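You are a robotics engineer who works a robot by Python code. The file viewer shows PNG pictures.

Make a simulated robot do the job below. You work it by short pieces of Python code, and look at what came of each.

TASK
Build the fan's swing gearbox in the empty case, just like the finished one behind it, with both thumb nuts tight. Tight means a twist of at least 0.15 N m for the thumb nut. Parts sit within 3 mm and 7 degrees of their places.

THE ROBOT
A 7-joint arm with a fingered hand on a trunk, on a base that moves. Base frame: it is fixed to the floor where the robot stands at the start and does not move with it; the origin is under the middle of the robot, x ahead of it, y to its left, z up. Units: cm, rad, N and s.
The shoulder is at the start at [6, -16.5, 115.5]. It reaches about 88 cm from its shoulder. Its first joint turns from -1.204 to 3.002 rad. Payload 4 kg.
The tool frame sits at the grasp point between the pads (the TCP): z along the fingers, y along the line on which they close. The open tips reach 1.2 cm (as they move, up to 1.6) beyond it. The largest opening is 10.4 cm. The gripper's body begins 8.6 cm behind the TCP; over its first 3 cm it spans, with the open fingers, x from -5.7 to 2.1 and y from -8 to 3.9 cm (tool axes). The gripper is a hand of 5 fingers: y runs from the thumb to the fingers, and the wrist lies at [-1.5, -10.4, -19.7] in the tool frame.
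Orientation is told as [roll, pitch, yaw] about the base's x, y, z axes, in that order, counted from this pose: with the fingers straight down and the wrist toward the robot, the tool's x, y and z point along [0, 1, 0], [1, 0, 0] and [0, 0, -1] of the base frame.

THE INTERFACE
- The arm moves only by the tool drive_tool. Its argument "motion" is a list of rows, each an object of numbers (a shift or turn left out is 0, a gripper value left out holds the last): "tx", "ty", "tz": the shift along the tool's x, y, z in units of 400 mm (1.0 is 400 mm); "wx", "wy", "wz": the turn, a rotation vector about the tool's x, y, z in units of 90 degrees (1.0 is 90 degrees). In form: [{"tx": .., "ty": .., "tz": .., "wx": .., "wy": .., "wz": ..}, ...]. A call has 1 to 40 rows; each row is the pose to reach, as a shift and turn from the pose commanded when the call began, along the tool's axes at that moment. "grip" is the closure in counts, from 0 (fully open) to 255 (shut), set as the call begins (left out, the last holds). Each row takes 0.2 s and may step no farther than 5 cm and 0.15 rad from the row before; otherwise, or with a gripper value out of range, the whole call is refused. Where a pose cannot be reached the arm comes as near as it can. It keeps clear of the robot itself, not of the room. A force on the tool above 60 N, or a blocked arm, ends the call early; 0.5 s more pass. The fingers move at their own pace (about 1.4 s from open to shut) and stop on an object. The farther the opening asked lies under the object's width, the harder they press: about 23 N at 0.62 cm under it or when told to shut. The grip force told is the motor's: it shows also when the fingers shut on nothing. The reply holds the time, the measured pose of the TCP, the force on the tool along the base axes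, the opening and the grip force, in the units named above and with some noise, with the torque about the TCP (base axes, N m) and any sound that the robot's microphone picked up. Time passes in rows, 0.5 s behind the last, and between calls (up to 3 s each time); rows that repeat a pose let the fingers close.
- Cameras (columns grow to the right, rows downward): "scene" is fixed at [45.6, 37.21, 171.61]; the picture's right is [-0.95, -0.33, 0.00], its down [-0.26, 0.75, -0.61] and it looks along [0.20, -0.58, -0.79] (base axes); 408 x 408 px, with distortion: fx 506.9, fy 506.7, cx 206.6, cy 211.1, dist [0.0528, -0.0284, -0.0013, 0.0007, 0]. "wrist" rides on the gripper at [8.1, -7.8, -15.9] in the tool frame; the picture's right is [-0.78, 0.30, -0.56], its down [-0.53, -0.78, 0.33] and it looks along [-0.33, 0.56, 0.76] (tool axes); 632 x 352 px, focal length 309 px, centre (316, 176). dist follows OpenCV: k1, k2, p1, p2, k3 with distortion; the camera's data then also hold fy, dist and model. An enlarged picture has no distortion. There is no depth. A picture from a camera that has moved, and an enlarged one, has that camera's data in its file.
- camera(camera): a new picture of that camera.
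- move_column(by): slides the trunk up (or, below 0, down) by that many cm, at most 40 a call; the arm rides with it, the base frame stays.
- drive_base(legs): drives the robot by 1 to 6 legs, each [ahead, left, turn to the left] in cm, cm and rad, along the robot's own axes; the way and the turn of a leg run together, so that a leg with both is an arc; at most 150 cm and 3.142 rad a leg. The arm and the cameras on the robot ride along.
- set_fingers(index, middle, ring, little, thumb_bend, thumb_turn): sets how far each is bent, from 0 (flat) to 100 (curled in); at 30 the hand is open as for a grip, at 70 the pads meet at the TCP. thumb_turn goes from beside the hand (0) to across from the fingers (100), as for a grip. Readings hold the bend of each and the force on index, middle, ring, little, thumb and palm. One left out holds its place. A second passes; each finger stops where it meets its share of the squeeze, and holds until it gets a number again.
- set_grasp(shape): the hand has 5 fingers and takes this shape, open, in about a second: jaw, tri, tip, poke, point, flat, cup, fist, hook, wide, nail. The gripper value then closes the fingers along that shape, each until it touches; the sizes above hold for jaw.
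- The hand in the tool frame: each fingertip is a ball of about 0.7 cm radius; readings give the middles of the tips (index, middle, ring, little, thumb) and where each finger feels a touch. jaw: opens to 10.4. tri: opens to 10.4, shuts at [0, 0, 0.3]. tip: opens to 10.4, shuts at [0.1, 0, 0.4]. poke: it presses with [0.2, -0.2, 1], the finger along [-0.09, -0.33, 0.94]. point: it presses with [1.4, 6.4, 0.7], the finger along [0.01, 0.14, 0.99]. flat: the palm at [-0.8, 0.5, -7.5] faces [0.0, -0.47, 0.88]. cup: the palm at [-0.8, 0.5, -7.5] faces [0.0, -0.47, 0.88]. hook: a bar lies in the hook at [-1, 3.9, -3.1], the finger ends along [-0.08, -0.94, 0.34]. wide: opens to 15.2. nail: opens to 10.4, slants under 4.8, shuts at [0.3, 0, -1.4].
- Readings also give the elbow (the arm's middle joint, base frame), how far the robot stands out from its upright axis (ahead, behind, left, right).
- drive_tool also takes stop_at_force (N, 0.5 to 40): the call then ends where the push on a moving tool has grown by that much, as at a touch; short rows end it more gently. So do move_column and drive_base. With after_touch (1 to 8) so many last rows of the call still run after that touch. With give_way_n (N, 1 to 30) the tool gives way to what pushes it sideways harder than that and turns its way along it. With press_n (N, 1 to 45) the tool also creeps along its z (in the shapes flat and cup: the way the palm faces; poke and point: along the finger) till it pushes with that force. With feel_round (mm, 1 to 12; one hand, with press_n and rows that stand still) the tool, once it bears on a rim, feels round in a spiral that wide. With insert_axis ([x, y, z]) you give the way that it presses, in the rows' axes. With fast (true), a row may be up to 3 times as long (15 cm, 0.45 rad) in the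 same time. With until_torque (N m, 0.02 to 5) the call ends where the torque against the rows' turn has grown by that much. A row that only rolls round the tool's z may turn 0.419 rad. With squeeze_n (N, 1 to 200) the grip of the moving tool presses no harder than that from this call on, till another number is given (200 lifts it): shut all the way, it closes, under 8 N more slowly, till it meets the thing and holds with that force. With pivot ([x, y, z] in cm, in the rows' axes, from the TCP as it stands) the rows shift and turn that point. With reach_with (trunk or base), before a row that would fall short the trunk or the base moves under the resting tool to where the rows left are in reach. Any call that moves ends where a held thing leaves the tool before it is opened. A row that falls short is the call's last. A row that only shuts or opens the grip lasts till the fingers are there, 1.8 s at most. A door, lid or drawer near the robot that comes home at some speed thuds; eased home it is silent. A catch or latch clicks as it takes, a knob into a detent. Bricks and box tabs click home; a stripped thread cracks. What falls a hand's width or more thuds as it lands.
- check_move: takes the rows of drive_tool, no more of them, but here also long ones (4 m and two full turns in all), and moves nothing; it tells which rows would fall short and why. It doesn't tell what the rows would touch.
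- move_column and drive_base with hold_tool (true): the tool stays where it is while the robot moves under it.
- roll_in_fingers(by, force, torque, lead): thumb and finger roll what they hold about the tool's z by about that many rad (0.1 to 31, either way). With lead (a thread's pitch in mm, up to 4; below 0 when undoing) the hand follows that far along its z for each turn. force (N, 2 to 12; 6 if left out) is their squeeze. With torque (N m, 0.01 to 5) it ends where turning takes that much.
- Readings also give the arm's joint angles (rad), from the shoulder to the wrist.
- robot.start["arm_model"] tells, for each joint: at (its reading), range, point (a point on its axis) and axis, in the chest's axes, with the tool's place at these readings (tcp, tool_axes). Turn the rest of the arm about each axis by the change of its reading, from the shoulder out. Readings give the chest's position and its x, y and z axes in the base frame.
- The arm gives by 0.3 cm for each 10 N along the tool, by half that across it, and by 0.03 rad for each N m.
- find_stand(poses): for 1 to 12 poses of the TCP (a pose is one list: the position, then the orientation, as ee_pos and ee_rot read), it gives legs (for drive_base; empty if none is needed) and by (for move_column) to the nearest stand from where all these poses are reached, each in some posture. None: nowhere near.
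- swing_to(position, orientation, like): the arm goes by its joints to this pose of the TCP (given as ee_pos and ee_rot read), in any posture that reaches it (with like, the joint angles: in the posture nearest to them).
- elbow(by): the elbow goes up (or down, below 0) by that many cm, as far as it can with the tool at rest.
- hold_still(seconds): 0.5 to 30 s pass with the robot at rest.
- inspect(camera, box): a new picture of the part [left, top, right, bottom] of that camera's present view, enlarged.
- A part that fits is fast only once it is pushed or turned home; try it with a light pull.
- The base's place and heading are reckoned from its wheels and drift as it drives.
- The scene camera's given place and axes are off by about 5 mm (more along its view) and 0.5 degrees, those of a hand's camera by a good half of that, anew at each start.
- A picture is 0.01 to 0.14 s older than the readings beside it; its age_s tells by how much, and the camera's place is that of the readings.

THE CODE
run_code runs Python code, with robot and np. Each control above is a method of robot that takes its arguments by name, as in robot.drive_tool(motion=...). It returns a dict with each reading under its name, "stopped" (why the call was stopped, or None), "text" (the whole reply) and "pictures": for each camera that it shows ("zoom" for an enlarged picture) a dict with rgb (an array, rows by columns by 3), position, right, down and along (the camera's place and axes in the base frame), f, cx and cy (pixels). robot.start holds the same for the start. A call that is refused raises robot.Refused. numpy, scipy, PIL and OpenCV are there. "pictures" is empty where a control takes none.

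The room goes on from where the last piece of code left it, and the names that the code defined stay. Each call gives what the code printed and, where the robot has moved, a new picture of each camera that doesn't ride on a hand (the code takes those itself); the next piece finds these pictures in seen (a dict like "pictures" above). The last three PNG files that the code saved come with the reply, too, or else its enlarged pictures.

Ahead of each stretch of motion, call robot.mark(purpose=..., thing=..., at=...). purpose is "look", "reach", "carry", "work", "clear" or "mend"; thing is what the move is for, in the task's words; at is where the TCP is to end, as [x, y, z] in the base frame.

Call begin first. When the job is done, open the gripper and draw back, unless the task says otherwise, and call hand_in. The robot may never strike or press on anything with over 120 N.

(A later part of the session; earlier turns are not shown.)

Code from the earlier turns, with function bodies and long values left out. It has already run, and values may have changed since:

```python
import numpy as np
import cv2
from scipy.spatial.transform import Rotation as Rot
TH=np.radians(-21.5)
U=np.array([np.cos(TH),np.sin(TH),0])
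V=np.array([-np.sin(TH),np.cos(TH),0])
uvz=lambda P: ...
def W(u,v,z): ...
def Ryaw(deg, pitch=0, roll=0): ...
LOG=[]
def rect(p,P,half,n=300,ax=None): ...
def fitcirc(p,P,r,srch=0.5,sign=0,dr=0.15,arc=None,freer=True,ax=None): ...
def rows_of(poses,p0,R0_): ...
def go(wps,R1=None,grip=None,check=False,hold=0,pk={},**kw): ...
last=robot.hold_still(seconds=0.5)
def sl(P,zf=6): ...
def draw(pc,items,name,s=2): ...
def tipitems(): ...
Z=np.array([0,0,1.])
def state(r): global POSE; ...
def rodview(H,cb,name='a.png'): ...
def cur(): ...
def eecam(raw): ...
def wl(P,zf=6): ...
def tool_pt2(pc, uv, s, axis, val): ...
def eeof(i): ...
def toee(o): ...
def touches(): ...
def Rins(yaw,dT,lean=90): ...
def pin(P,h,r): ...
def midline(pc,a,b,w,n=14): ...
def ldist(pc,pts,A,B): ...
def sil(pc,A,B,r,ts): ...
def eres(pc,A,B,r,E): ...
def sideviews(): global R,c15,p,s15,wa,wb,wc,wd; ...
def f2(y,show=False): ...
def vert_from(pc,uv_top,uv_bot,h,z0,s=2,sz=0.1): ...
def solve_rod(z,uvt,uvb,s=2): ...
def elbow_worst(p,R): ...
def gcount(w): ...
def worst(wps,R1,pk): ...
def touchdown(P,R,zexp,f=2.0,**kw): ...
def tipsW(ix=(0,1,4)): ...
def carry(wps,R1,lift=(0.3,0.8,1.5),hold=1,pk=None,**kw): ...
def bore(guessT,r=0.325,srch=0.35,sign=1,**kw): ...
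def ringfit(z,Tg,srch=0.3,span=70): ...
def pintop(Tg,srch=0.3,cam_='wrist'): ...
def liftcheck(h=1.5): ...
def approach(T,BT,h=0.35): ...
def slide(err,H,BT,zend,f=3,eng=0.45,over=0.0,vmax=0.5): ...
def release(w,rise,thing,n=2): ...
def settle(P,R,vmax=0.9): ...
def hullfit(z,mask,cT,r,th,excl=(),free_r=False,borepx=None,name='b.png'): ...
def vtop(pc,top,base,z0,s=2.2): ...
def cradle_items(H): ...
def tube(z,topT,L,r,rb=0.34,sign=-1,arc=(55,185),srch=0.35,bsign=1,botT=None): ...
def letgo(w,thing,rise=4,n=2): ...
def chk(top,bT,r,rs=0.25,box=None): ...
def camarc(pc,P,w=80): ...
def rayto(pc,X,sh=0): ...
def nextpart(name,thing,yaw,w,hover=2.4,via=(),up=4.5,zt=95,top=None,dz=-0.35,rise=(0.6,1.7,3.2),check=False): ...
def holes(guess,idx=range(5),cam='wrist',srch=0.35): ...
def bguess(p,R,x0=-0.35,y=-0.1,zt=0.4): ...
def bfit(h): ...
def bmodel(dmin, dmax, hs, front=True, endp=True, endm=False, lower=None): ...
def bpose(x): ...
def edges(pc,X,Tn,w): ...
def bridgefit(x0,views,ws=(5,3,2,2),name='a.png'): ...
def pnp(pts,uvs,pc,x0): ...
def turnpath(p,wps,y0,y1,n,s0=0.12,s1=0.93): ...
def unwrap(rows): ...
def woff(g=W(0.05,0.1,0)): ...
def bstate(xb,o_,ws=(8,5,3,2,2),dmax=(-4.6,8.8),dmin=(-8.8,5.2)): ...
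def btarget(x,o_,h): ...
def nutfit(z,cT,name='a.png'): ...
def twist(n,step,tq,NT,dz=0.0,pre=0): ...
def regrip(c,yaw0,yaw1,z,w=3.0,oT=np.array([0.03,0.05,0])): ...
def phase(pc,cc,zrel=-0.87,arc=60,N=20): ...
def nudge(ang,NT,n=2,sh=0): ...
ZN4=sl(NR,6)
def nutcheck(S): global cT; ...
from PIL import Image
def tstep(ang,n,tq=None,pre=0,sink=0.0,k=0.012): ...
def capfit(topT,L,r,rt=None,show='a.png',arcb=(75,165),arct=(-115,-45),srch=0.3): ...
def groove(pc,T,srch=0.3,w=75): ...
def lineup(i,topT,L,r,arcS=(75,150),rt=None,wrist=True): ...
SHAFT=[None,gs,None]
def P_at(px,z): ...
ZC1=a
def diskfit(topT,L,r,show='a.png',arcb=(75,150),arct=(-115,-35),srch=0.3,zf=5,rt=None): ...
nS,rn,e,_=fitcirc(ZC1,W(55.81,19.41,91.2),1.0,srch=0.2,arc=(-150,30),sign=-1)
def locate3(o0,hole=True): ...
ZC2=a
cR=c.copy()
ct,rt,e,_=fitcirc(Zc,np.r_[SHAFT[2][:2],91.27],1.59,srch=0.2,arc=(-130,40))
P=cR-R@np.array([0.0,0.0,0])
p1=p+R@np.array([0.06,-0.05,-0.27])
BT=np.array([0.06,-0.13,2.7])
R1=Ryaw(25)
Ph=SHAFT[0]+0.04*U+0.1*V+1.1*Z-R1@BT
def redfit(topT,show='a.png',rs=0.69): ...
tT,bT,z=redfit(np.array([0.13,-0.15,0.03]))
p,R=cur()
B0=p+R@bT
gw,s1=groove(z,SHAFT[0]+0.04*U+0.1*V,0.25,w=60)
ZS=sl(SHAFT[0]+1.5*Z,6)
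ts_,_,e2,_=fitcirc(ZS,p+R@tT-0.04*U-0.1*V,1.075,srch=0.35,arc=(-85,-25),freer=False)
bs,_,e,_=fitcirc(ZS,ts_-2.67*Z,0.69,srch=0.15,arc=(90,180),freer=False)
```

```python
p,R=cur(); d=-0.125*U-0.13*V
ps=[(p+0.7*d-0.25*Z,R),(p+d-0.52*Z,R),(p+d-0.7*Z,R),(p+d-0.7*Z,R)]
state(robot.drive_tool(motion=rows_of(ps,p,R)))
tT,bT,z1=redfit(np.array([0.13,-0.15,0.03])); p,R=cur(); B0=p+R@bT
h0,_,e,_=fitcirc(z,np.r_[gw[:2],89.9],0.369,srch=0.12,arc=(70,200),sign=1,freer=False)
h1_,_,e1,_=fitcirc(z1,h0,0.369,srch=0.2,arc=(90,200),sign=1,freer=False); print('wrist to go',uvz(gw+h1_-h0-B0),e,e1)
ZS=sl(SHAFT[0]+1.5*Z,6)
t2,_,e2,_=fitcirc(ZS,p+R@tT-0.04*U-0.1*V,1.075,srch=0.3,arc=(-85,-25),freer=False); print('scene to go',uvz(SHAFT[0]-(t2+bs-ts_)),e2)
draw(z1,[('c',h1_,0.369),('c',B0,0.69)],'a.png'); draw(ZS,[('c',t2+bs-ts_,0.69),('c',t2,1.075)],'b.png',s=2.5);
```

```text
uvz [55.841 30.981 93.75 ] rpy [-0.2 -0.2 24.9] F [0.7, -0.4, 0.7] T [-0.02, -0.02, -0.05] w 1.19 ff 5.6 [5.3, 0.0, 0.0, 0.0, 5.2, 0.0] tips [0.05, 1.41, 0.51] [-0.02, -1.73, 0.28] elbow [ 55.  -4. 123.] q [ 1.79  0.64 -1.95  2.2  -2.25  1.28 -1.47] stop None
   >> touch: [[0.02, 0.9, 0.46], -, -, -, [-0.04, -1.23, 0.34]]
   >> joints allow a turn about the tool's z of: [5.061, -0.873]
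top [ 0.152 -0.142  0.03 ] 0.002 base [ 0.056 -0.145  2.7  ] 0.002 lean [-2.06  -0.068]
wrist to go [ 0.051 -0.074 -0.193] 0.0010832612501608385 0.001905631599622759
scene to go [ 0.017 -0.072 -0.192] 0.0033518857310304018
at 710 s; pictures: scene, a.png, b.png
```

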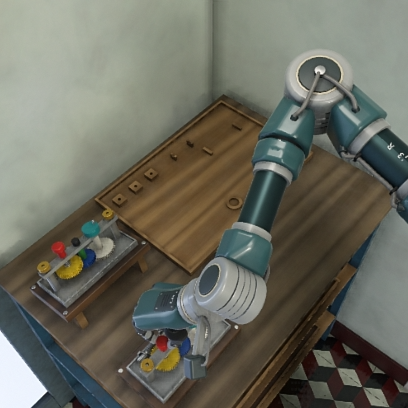

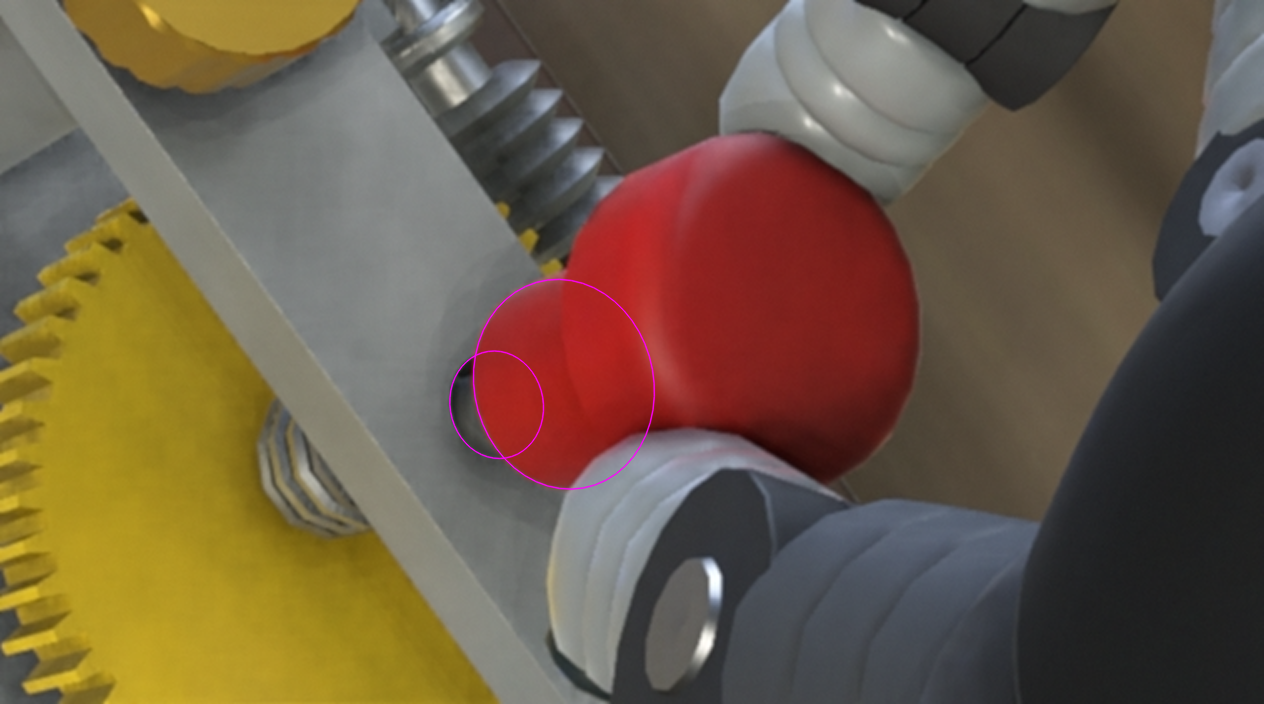

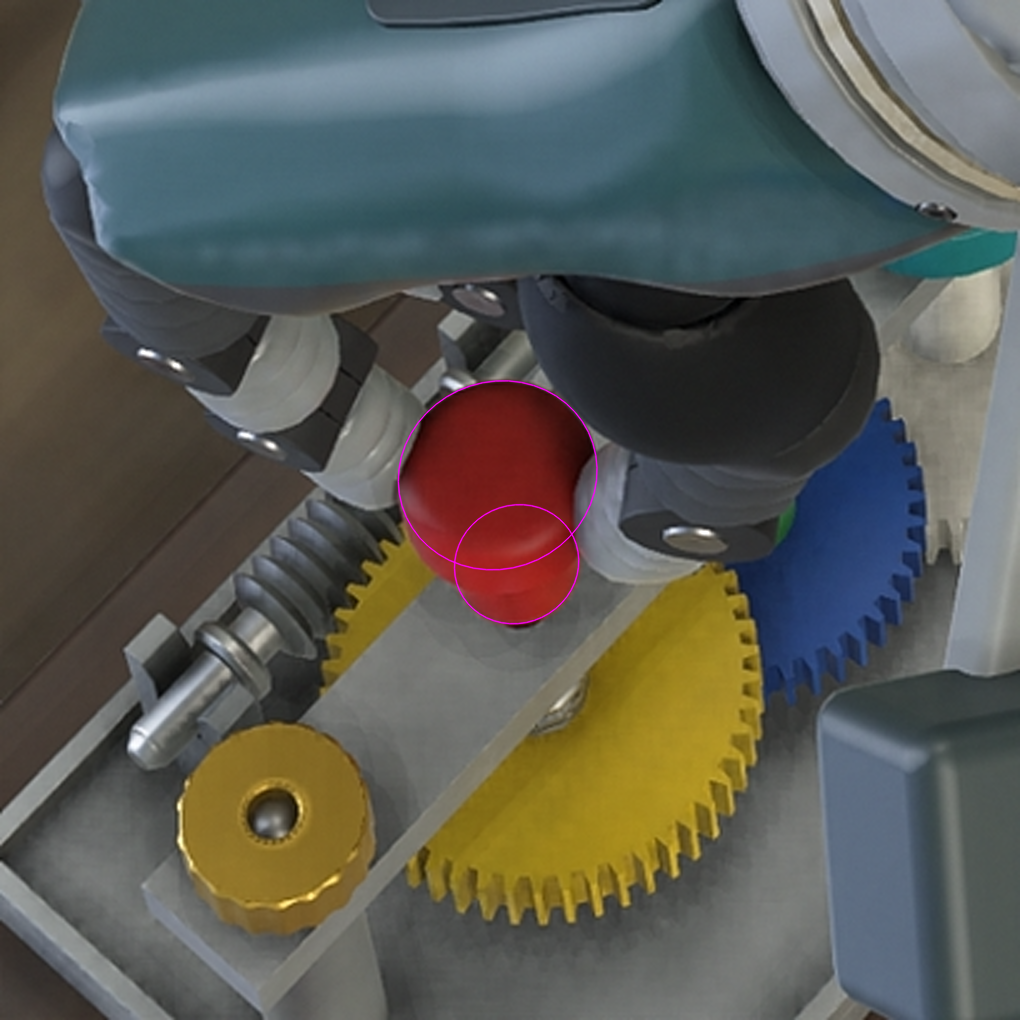

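```python
p,R=cur(); d=0.025*U-0.05*V
ps=[(p+d-0.05*Z,R)]+[(p+d-h*Z,R) for h in (0.18,0.33,0.48,0.63,0.78,0.9,1.0,1.08)]
r=state(robot.drive_tool(motion=rows_of(ps,p,R),stop_at_force=2.5))
tT,bT,z1=redfit(np.array([0.13,-0.15,0.0])); p,R=cur(); print('base',uvz(p+R@bT))
ZS=sl(SHAFT[0]+1.0*Z,6); draw(ZS,[('c',np.r_[SHAFT[0][:2],90.1],0.69),('c',np.r_[SHAFT[0][:2],92.77],1.075)],'b.png',s=2.5);
```

```text
uvz [55.909 30.89  92.77 ] rpy [-0.2 -0.3 24.9] F [0.7, 0.3, 1.8] T [0.03, 0.03, -0.04] w 1.19 ff 4.3 [6.3, 0.1, 0.0, 0.0, 5.5, 0.1] tips [0.05, 1.41, 0.51] [-0.02, -1.73, 0.28] elbow [ 55.  -4. 122.] q [ 1.77  0.65 -1.96  2.2  -2.28  1.27 -1.46] stop stopped in row 9: the force on the tool changed by as much as was asked; the commanded pose now lies on the row's line, as far along as the tool got
   >> touch: [[0.16, 0.88, 0.43], -, -, -, [-0.06, -1.16, 0.42]]
   >> joints allow a turn about the tool's z of: [5.061, -0.873]
   >> heard: snap
   >> stopped in row 9: the force on the tool changed by as much as was asked; the commanded pose now lies on the row's line, as far along as the tool got
top [ 0.18 -0.14  0.  ] 0.004 base [ 0.105 -0.111  2.67 ] 0.001 lean [-1.596  0.609]
base [55.783 30.936 90.099]
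at 713 s; pictures: scene, a.png, b.png
```

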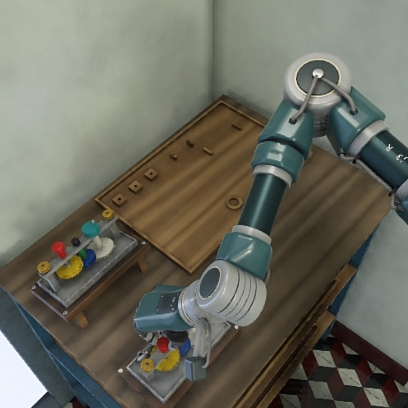

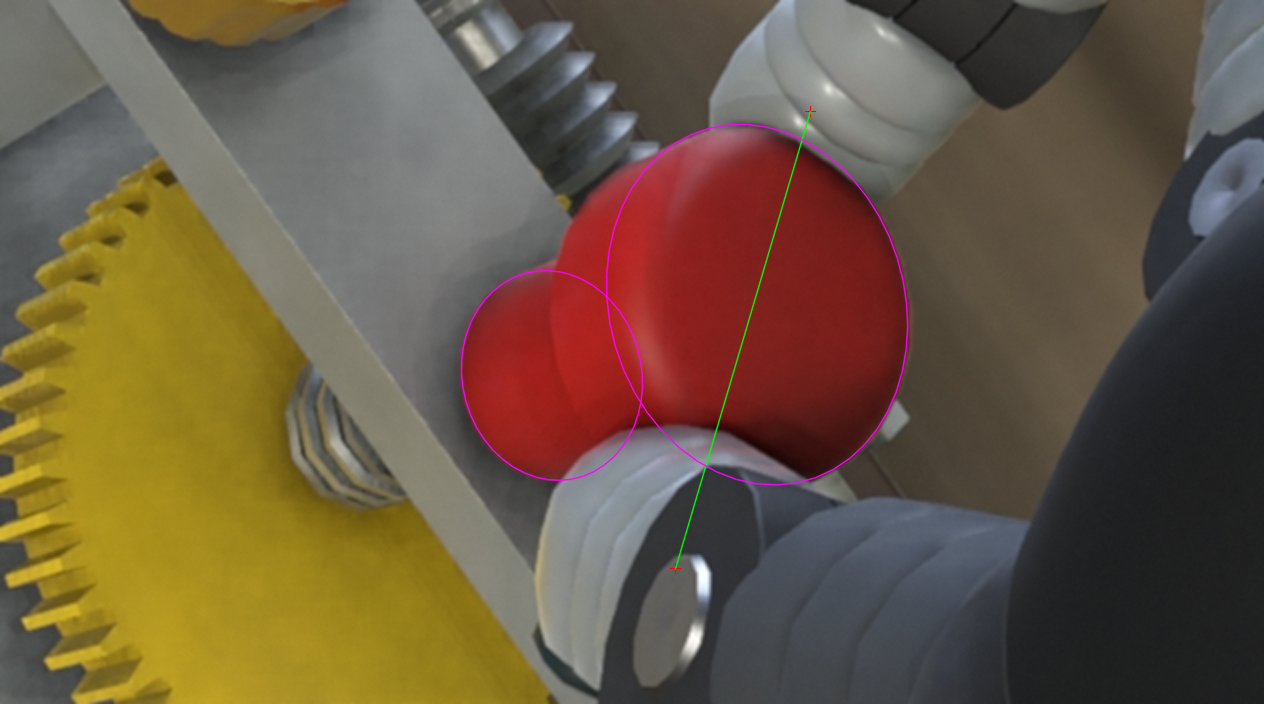

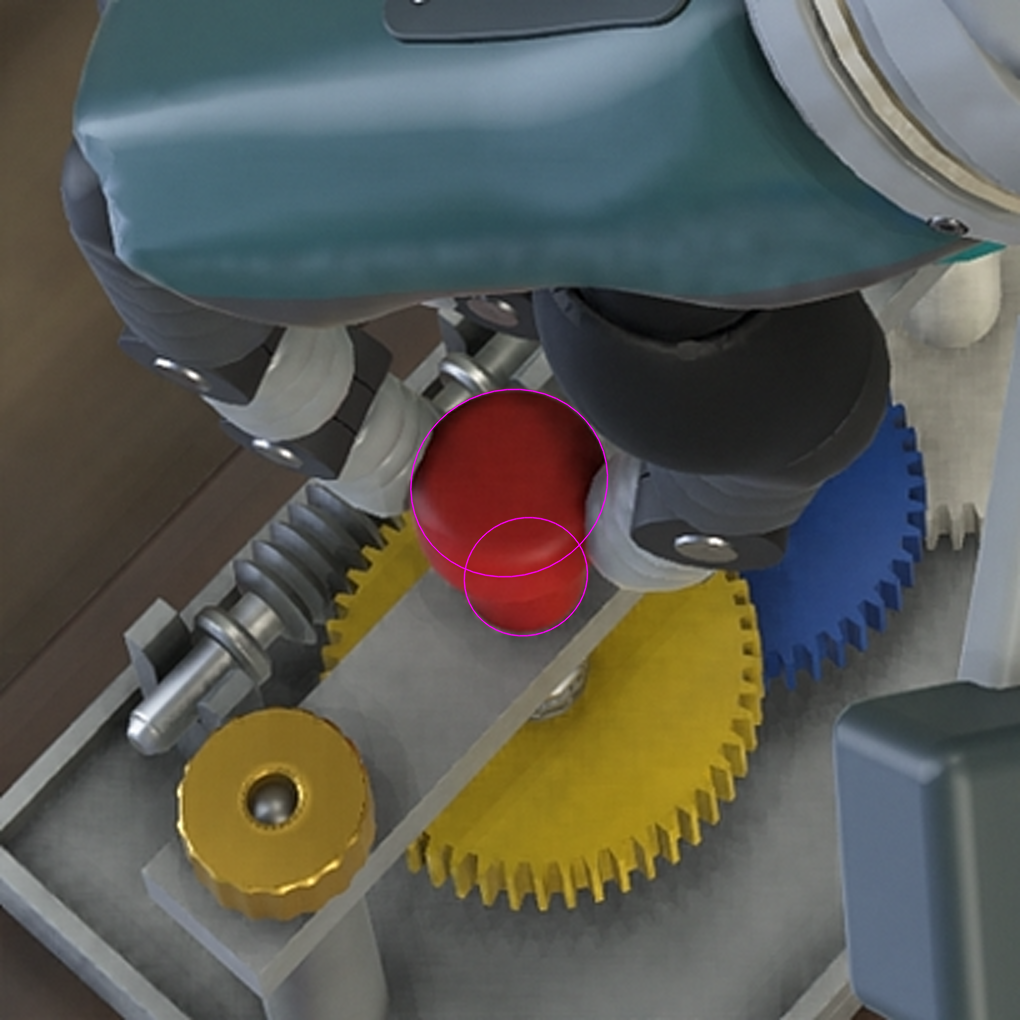

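```python
p,R=cur(); robot.mark(purpose='clear',thing='red knob',at=list(p+0.3*Z))
state(robot.drive_tool(motion=rows_of([(p,R),(p+0.1*Z,R)],p,R),grip=gcount(4.6),squeeze_n=20))
if last['gripper_width']>3.6:
    R1=Ryaw(20); P=np.r_[(ct+0.04*U+0.11*V-R1@np.array([0.0,0.0,0]))[:2],91.35]
    robot.mark(purpose='mend',thing='crank',at=list(P)); p,R=cur()
    go([np.r_[P[:2],93.2]+3.5*V,np.r_[P[:2],93.0],P],R1,pk=dict(vmax=1.6,acc=0.5,vend=0.25,rc=1.5),hold=1)
    p,R=cur(); tT,bT,z=diskfit(np.array([0,0,p[2]-91.27]),1.17,1.6)
    def pinangle(pc,ctr,name='b.png'):
        t=rect(pc,ctr,2.0,800); cv2.line(t,(400,400),(800,400),(255,0,255),1); cv2.circle(t,(400,400),222,(255,255,0),1); cv2.circle(t,(400,400),320,(255,255,0),1); return t
    Image.fromarray(pinangle(z,p+R@((tT+bT-[0,0,1.17])/2))).save('b.png')
```

```text
uvz [55.948 30.873 92.77 ] rpy [-0.2 -0.2 24.9] F [-0.6, 0.0, 0.0] T [0.0, 0.04, 0.0] w 4.56 ff 0.0 [0.1, 0.0, 0.0, 0.0, 0.0, 0.1] tips [0.02, 2.98, 0.34] [0.04, -3.14, 0.3] elbow [ 55.  -4. 122.] q [ 1.77  0.65 -1.96  2.2  -2.28  1.27 -1.46] stop None
   >> joints allow a turn about the tool's z of: [5.061, -0.873]
uvz [55.826 23.871 91.46 ] rpy [-0.1 -0.3 20. ] F [0.8, 0.6, 0.7] T [-0.03, -0.01, 0.0] w 4.56 ff 0.1 [0.0, 0.1, 0.0, 0.0, 0.1, 0.1] tips [0.02, 2.98, 0.34] [0.04, -3.14, 0.3] elbow [ 53. -11. 121.] q [ 1.76  0.85 -2.01  2.34 -2.38  1.3  -1.43] stop None
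   >> joints allow a turn about the tool's z of: [5.061, -1.047]
top [0.036 0.054 0.19 ] 0.005 base [0.027 0.05  1.36 ] 0.003
at 717 s; pictures: scene, a.png, b.png
```

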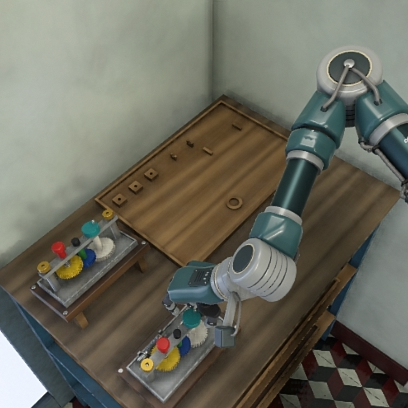

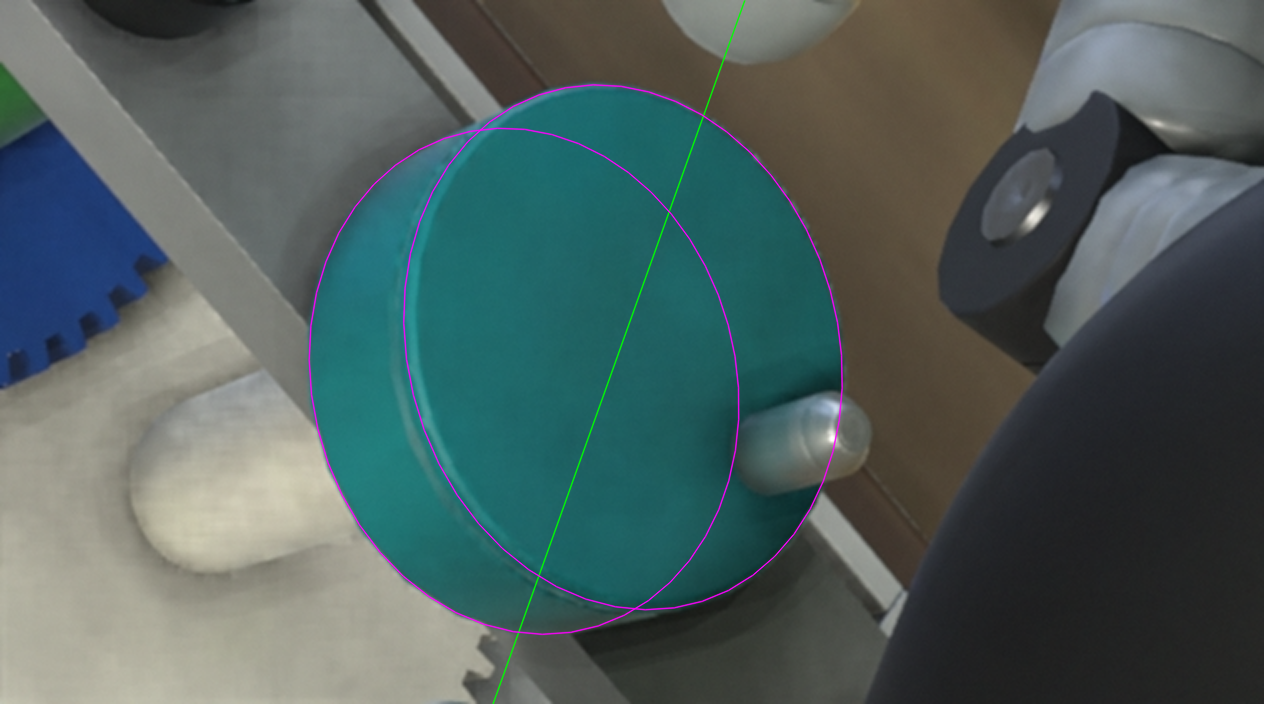

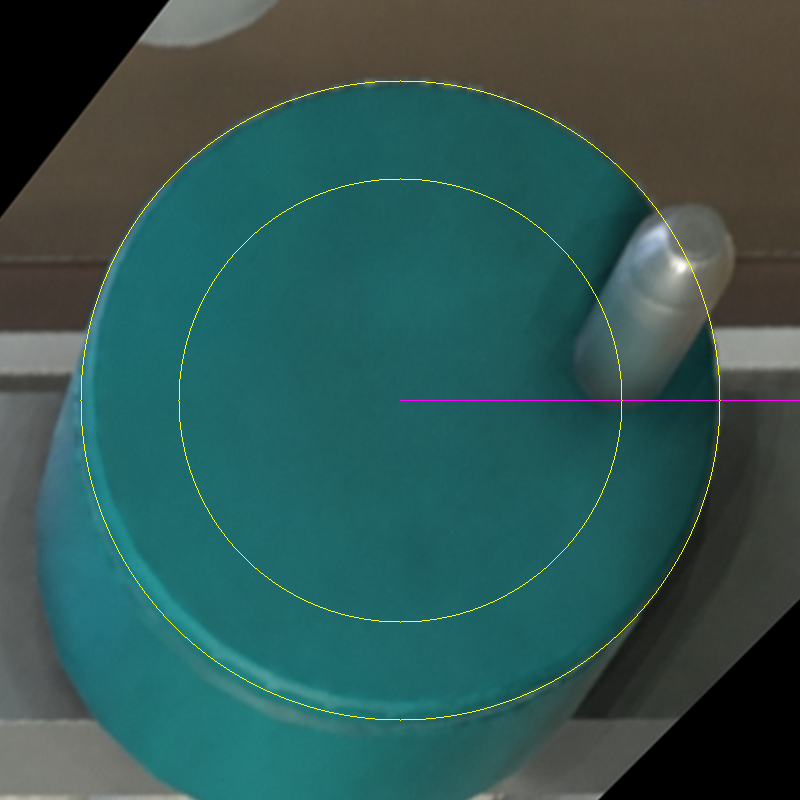

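```python
p,R=cur(); p1=p+R@np.array([0.03,0.02,0.15])
r=state(robot.drive_tool(motion=rows_of([(p1,R)]*6,p,R),grip=255,squeeze_n=4))
p,R=cur(); tT,bT,z=diskfit(np.array([0,0,p[2]-91.27]),1.17,1.6)
Image.fromarray(pinangle(z,p+R@((tT+bT-[0,0,1.17])/2))).save('b.png')
```

```text
uvz [55.938 24.077 91.22 ] rpy [ 0.  -0.4 20.1] F [-1.2, 0.3, -0.1] T [-0.02, 0.01, -0.02] w 2.77 ff 4.3 [3.9, 0.0, 0.0, 0.0, 4.2, 0.0] tips [0.01, 2.05, 0.42] [0.03, -2.07, 0.3] elbow [ 53. -11. 121.] q [ 1.75  0.84 -2.01  2.33 -2.38  1.3  -1.43] stop None
   >> mean force: [-0.3, 0.28, -0.03]
   >> touch: [[0.01, 1.62, 0.25], -, -, -, [0.06, -1.5, 0.33]]
   >> joints allow a turn about the tool's z of: [5.061, -1.047]
top [-0.067  0.067 -0.05 ] 0.005 base [-0.08  0.09  1.12] 0.006
at 719 s; pictures: scene, a.png, b.png
```

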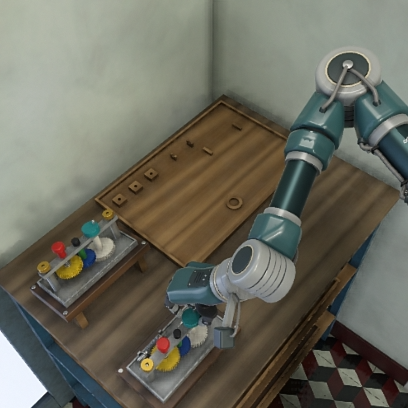

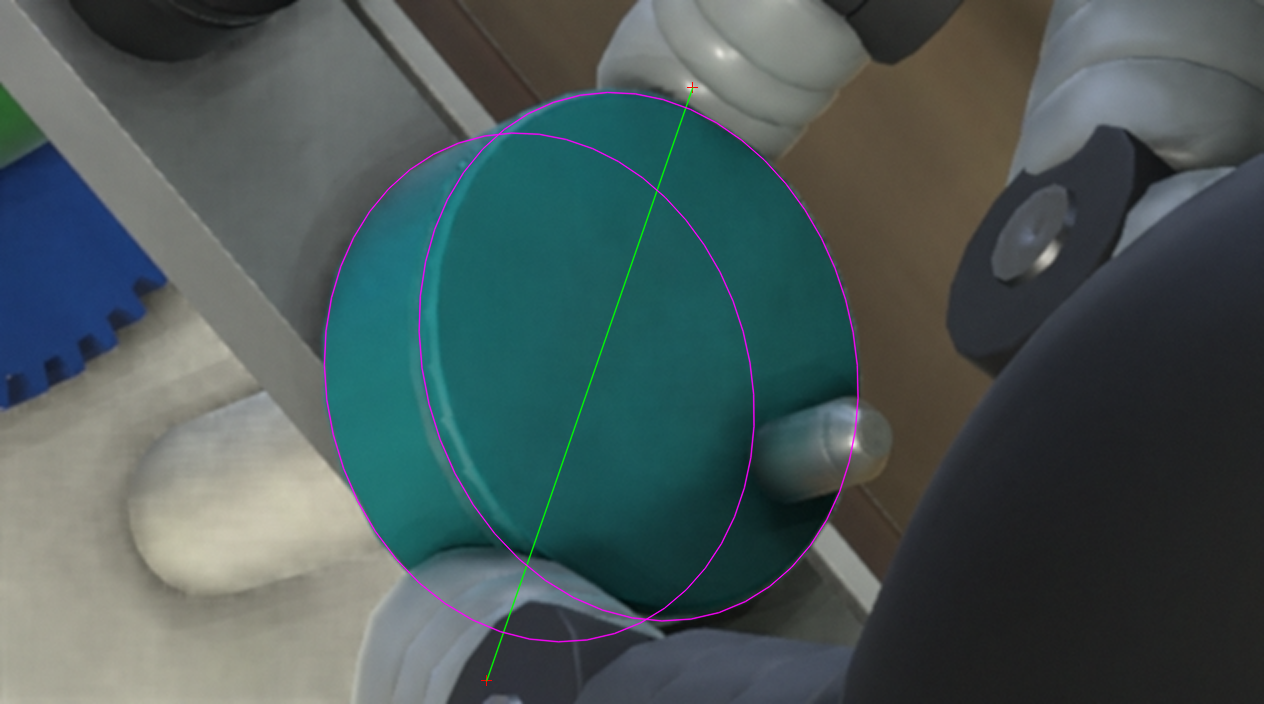

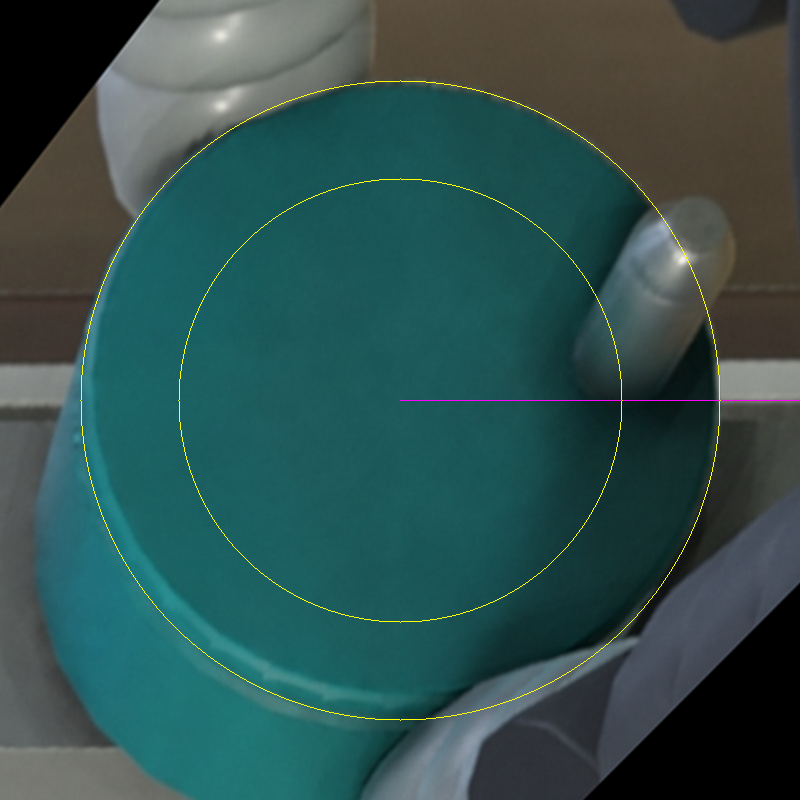

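```python
p,R=cur(); cc=p+R@np.array([-0.05,0.06,0]); ps=[]
for k in (0.2,0.5,0.8,1.0):
    Q=Rot.from_rotvec(-np.radians(10.8)*k*Z).as_matrix(); ps.append((cc+Q@(p-cc),Q@R))
r=state(robot.drive_tool(motion=rows_of(ps,p,R),until_torque=0.07))
p,R=cur(); tT,bT,z=diskfit(np.array([0,0,p[2]-91.27]),1.17,1.6)
Image.fromarray(pinangle(z,p+R@((tT+bT-[0,0,1.17])/2))).save('b.png')
```

```text
uvz [55.882 24.001 91.18 ] rpy [-0.1 -0.3  9.3] F [0.0, 0.3, 0.6] T [0.04, -0.05, -0.02] w 2.74 ff 4.7 [3.8, 0.1, 0.1, 0.0, 4.0, 0.0] tips [0.01, 2.05, 0.42] [0.03, -2.07, 0.3] elbow [ 54.  -9. 121.] q [ 1.74  0.77 -2.    2.32 -2.34  1.44 -1.24] stop None
   >> touch: [[-0.03, 1.54, 0.28], -, -, -, [0.1, -1.57, 0.3]]
   >> joints allow a turn about the tool's z of: [4.887, -1.222]
top [-0.039  0.031 -0.09 ] 0.005 base [-0.066  0.062  1.08 ] 0.004
at 720 s; pictures: scene, a.png, b.png
```

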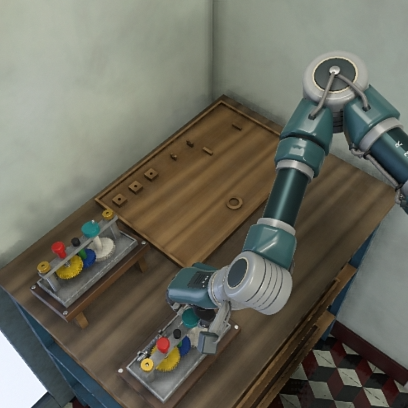

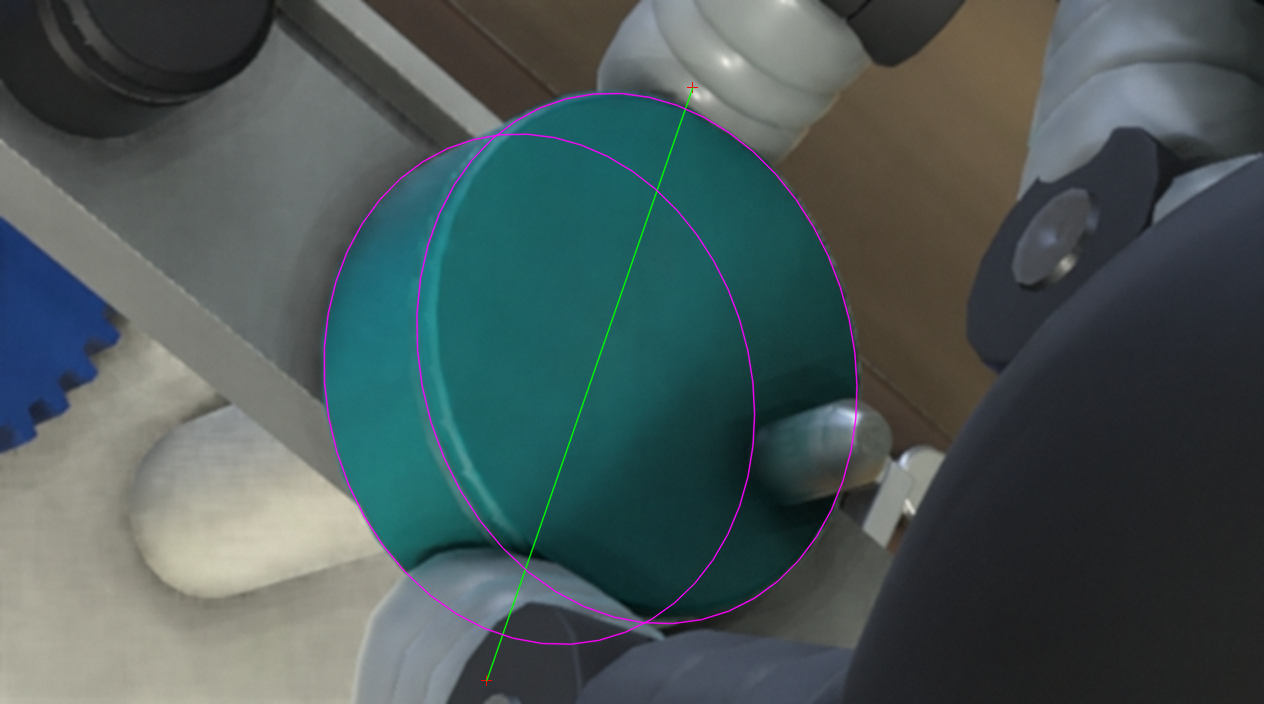

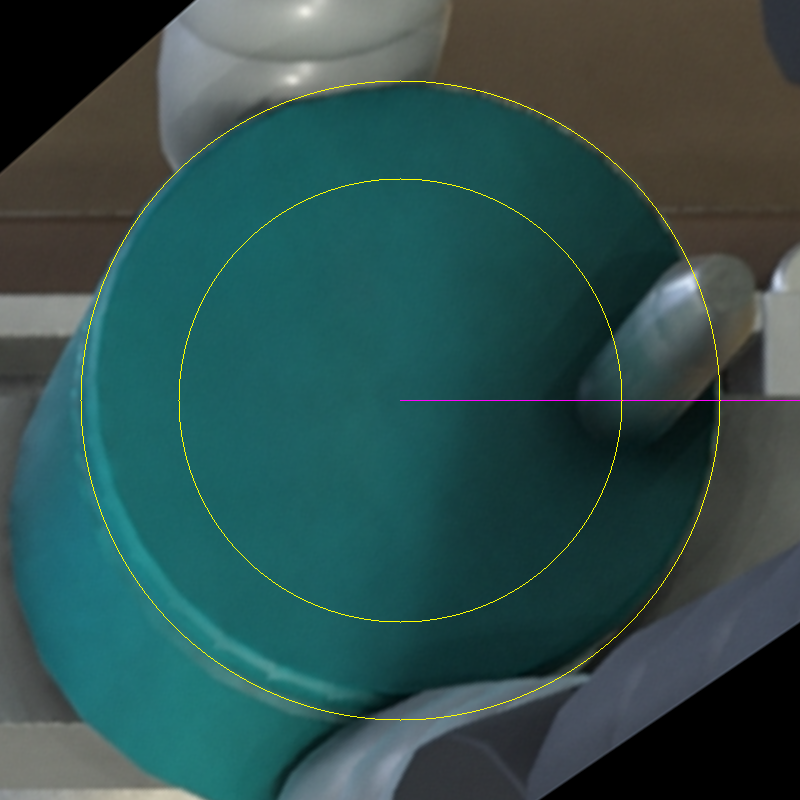

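```python
Cn=W(55.81,20.0,90.6)
a=rect(ZN4,Cn,2.2,600); b=rect(ZC2,Cn,2.2,600)
ga,gb=[cv2.GaussianBlur(cv2.cvtColor(x,cv2.COLOR_RGB2GRAY).astype(np.float32),(0,0),3) for x in (a,b)]
def edges(g): return np.hypot(cv2.Sobel(g,cv2.CV_32F,1,0),cv2.Sobel(g,cv2.CV_32F,0,1))
ea,eb=edges(ga),edges(gb)
ov=np.clip(np.stack([ea/ea.max(),eb/eb.max(),eb/eb.max()],-1)*400,0,255).astype(np.uint8)
Image.fromarray(np.hstack([a,b,ov])).save('a.png')
for q in (ZN4,ZC1,ZC2):
    n,rn,e,_=fitcirc(q,W(55.81,19.41,91.2),1.0,srch=0.2,arc=(-150,30),sign=-1); print(uvz(n),round(rn,3),phase(q,n,arc=45,N=18))
print(type(LOG),len(LOG), LOG[-1] if len(str(LOG[-1]))<600 else str(LOG[-1])[:600])
```

```text
[55.813 19.44  91.2  ] 0.999 (8.6, 18, np.float64(0.011))
[55.812 19.441 91.2  ] 1.004 (8.5, 18, np.float64(0.008))
[55.812 19.442 91.2  ] 1.005 (8.6, 18, np.float64(0.009))
<class 'list'> 260 {'stopped': None, 'text': "t: 719.9\nee_pos: [60.79, 1.85, 91.18]\nee_rot: [-0.002, -0.005, -0.213]\nforce: [0.0, 0.3, 0.6]\ntorque: [0.04, -0.05, -0.02]\ngripper_width: 2.74\nfinger_force: 4.7\nshape: tip\nbend: [59.0, 98.0, 100.0, 100.0, 60.0, 100.0]\nfinger forces: [3.8, 0.1, 0.1, 0.0, 4.0, 0.0]\nfingertips: [[0.01, 2.05, 0.42], [-0.83, -0.31, -5.53], [-2.52, -0.57, -6.19], [-3.59, -0.59, -6.8], [0.03, -2.07, 0.3]]\ntouch: [[-0.03, 1.54, 0.28], -, -, -, [0.1, -1.57, 0.3]]\njoint angles: [1.745, 0.771, -2.002, 2.318, -2.337, 1.436, -1.239]\nelbow: [46.88, -27.64, 121.03]\njoints allow a turn
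at 720 s; pictures: a.png
```

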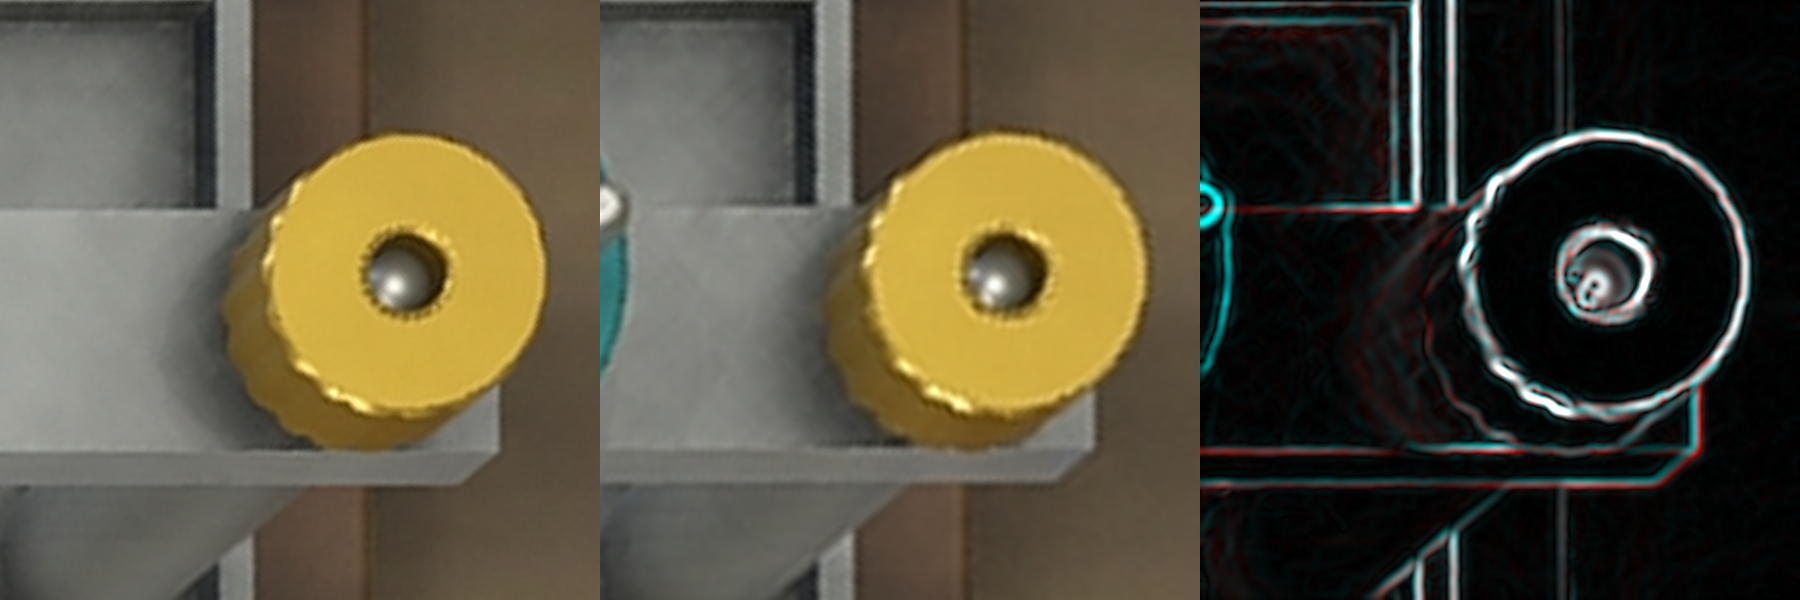

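```python
import re
for L_ in LOG:
    if 'ee_pos' not in L_: continue
    q=uvz(np.array(L_['ee_pos']))
    if L_['t']>440 and L_['t']<600 and abs(q[1]-19.5)<2 and q[2]<92.2:
        m=re.search(r'touch: (.*)',L_['text']); h=re.search(r'heard: (.*)',L_['text'])
        print(L_['t'],L_['shape'],np.round(q,2),'yaw %.0f'%np.degrees(L_['ee_rot'][2]-TH),'F',L_['force'],'Tz',L_['torque'][2],'w',L_['gripper_width'],[L_['finger forces'][i] for i in (0,1,4)],m.group(1) if m else '',h.group(1) if h else '',(L_['stopped'] or '')[:50])
```

```text
509.7 tip [57.64 19.66 91.49] yaw 48 F [0.2, -1.1, -0.2] Tz 0.02 w 3.73 [0.0, 0.1, 0.8] [-, -, -, -, [0.58, -2.05, 0.35]]  it turns too hard, or the strokes slip, at about 0
510.6 tri [57.69 19.65 91.29] yaw 48 F [0.4, 0.6, 0.1] Tz 0.0 w 9.3 [0.1, 0.0, 0.0]   
512.6 tri [55.74 19.52 91.25] yaw 14 F [1.0, 1.0, -0.1] Tz 0.0 w 3.57 [0.0, 0.0, 0.1]   
514.5 tri [55.81 19.54 91.06] yaw 14 F [0.8, -1.8, 0.8] Tz -0.03 w 1.22 [8.8, 8.6, 14.6] [[0.91, 0.94, 0.52], [-0.6, 0.67, 0.45], -, -, [0.05, -1.02, 0.35]]  
517.4 tri [55.68 19.34 91.05] yaw -9 F [-4.2, -4.7, 0.4] Tz 0.1 w 1.0 [18.9, 19.8, 21.6] [[0.55, 1.06, 0.43], [-0.61, 0.51, 0.32], -, -, [0.31, -1.04, 0.21]]  stopped in row 10: the torque grew by the amount a
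518.6 tri [55.72 19.48 91.01] yaw -18 F [-3.8, -0.9, 0.1] Tz 0.07 w 1.01 [16.4, 16.4, 21.3] [[0.53, 0.84, 0.43], [-0.69, 0.64, 0.34], -, -, [0.0, -0.96, 0.21]]  
522.0 tri [55.78 19.53 91.33] yaw 25 F [-0.7, -0.1, -1.0] Tz -0.02 w 3.02 [0.1, 0.0, 0.0]   
523.9 tri [55.84 19.53 91.23] yaw 25 F [-1.3, 1.6, 1.5] Tz -0.02 w 0.91 [10.2, 7.7, 17.0] [[0.64, 0.77, 0.4], [-0.59, 0.68, 0.35], -, -, [0.05, -1.1, 0.28]]  
524.6 tri [55.72 19.57 91.24] yaw 20 F [-0.2, 3.1, 1.2] Tz 0.05 w 0.91 [14.4, 10.4, 21.7] [[0.6, 0.84, 0.51], [-0.72, 0.86, 0.46], -, -, [-0.1, -0.93, 0.3]]  
525.3 tri [55.71 19.61 91.24] yaw 17 F [0.8, 3.3, 0.7] Tz 0.06 w 0.91 [13.2, 11.6, 21.9] [[0.56, 0.79, 0.38], [-0.83, 0.79, 0.38], -, -, [-0.16, -0.95, 0.29]]  
525.9 tri [55.72 19.63 91.24] yaw 13 F [-0.6, 3.9, 0.5] Tz 0.08 w 0.9 [13.3, 11.5, 22.5] [[0.57, 0.82, 0.47], [-0.78, 0.78, 0.34], -, -, [-0.14, -0.94, 0.31]]  
526.6 tri [55.73 19.6  91.24] yaw 10 F [0.0, 4.3, 0.7] Tz 0.13 w 0.91 [14.4, 10.9, 22.5] [[0.56, 0.75, 0.42], [-0.68, 0.82, 0.32], -, -, [-0.17, -1.01, 0.31]]  
527.3 tri [55.84 19.82 91.21] yaw 5 F [-2.5, 1.4, 0.2] Tz 0.12 w 0.9 [14.9, 10.6, 23.6] [[0.55, 0.75, 0.4], [-0.7, 0.86, 0.38], -, -, [-0.22, -1.0, 0.26]]  
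528.0 tri [55.84 19.77 91.19] yaw 1 F [-1.0, 0.8, 0.6] Tz 0.13 w 0.91 [17.3, 11.3, 23.1] [[0.56, 0.8, 0.41], [-0.7, 0.85, 0.25], -, -, [-0.19, -0.99, 0.27]]  
528.9 tri [55.8  19.53 91.18] yaw -4 F [-1.8, 0.5, 0.6] Tz 0.12 w 0.83 [17.4, 10.5, 23.5] [[0.57, 0.91, 0.41], [-0.66, 0.81, 0.32], -, -, [-0.12, -0.94, 0.32]]  
531.5 tri [56.29 19.06 91.07] yaw -65 F [5.9, -10.6, 0.1] Tz 0.03 w 0.77 [0.0, 7.4, 0.0] [-, [-0.71, 0.32, 0.26], -, -, -]  
537.6 tri [55.82 19.39 91.02] yaw 16 F [0.1, 0.3, -0.6] Tz -0.01 w 3.07 [0.0, 0.0, 0.0]   
540.1 tri [55.76 19.45 91.17] yaw 16 F [-0.8, 0.9, -0.6] Tz 0.0 w 1.09 [12.9, 12.3, 22.4] [[0.65, 0.86, 0.4], [-0.56, 0.82, 0.27], -, -, [0.0, -0.91, 0.32]]  
542.0 tri [55.63 19.58 91.12] yaw -14 F [-0.8, 4.6, -0.2] Tz 0.16 w 1.05 [17.7, 9.8, 22.9] [[0.64, 0.81, 0.4], [-0.72, 0.87, 0.35], -, -, [-0.4, -0.9, 0.23]]  
542.6 tri [55.63 19.56 91.1 ] yaw -17 F [-3.5, 4.1, 0.6] Tz 0.19 w 1.06 [17.3, 9.7, 24.5] [[0.71, 0.81, 0.4], [-0.71, 0.92, 0.26], -, -, [-0.33, -0.85, 0.27]]  
545.1 tri [55.75 19.66 90.9 ] yaw -17 F [-0.1, -0.3, 1.2] Tz 0.01 w 2.94 [0.0, 0.1, 0.1]
at 720 s; pictures: none, as the robot has not moved
```

```python
p,R=cur(); robot.mark(purpose='clear',thing='crank',at=list(p))
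state(robot.drive_tool(motion=rows_of([(p,R)]*2,p,R),grip=gcount(4.3),squeeze_n=20))
assert last['gripper_width']>3.7
cN=nS+0.04*U+0.11*V; R1=Ryaw(22); tgt=np.r_[(cN-R1@np.array([0.02,-0.1,0]))[:2],91.12]
robot.mark(purpose='reach',thing='thumb nut',at=list(tgt)); p,R=cur()
go([(p+tgt)/2+0.4*Z,tgt],R1,pk=dict(vmax=1.2,acc=0.45,vend=0.22,rc=1.5,rspan=(0.2,1)),hold=1)
pw=wl(cN,6); c,r_,e_,t_=fitcirc(pw,cN,0.28,sign=1,srch=0.4); print(uvz(c),r_,e_)
p,R=cur(); NT=R.T@(c-p); print('tool',NT); print(phase(pw,c,arc=40,N=18))
draw(wl(cN,4),tipitems()+[('c',c,1.03),('c',c-0.87*Z,1.03)],'a.png')
Zc=sl(SHAFT[2]+0.4*Z,6); Image.fromarray(pinangle(Zc,ct)).save('b.png')
```

```text
uvz [55.819 23.998 91.29 ] rpy [-0.1 -0.4  9.4] F [0.2, 0.6, 0.0] T [-0.04, 0.01, 0.02] w 4.25 ff 0.1 [0.1, 0.0, 0.0, 0.0, 0.1, 0.0] tips [-0.01, 2.88, 0.44] [0.03, -2.93, 0.27] elbow [ 54.  -9. 121.] q [ 1.75  0.77 -2.    2.32 -2.34  1.44 -1.24] stop None
   >> mean force: [0.24, -0.01, 0.1]
   >> joints allow a turn about the tool's z of: [4.887, -1.222]
uvz [56.117 19.558 91.13 ] rpy [ 0.1  0.2 22.1] F [0.2, 0.5, -0.1] T [0.03, 0.0, 0.01] w 4.25 ff 0.0 [0.0, 0.1, 0.1, 0.1, 0.1, 0.0] tips [-0.01, 2.88, 0.44] [0.02, -3.02, 0.35] elbow [ 50. -16. 121.] q [ 1.79  1.02 -2.07  2.39 -2.4   1.22 -1.55] stop None
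   >> joints allow a turn about the tool's z of: [5.236, -0.873]
[55.962 19.481 91.2  ] 0.2787116906574195 0.004199937046126978
tool [-0.013 -0.173 -0.069]
(7.3, 19, np.float64(0.013))
at 723 s; pictures: scene, a.png, b.png
```

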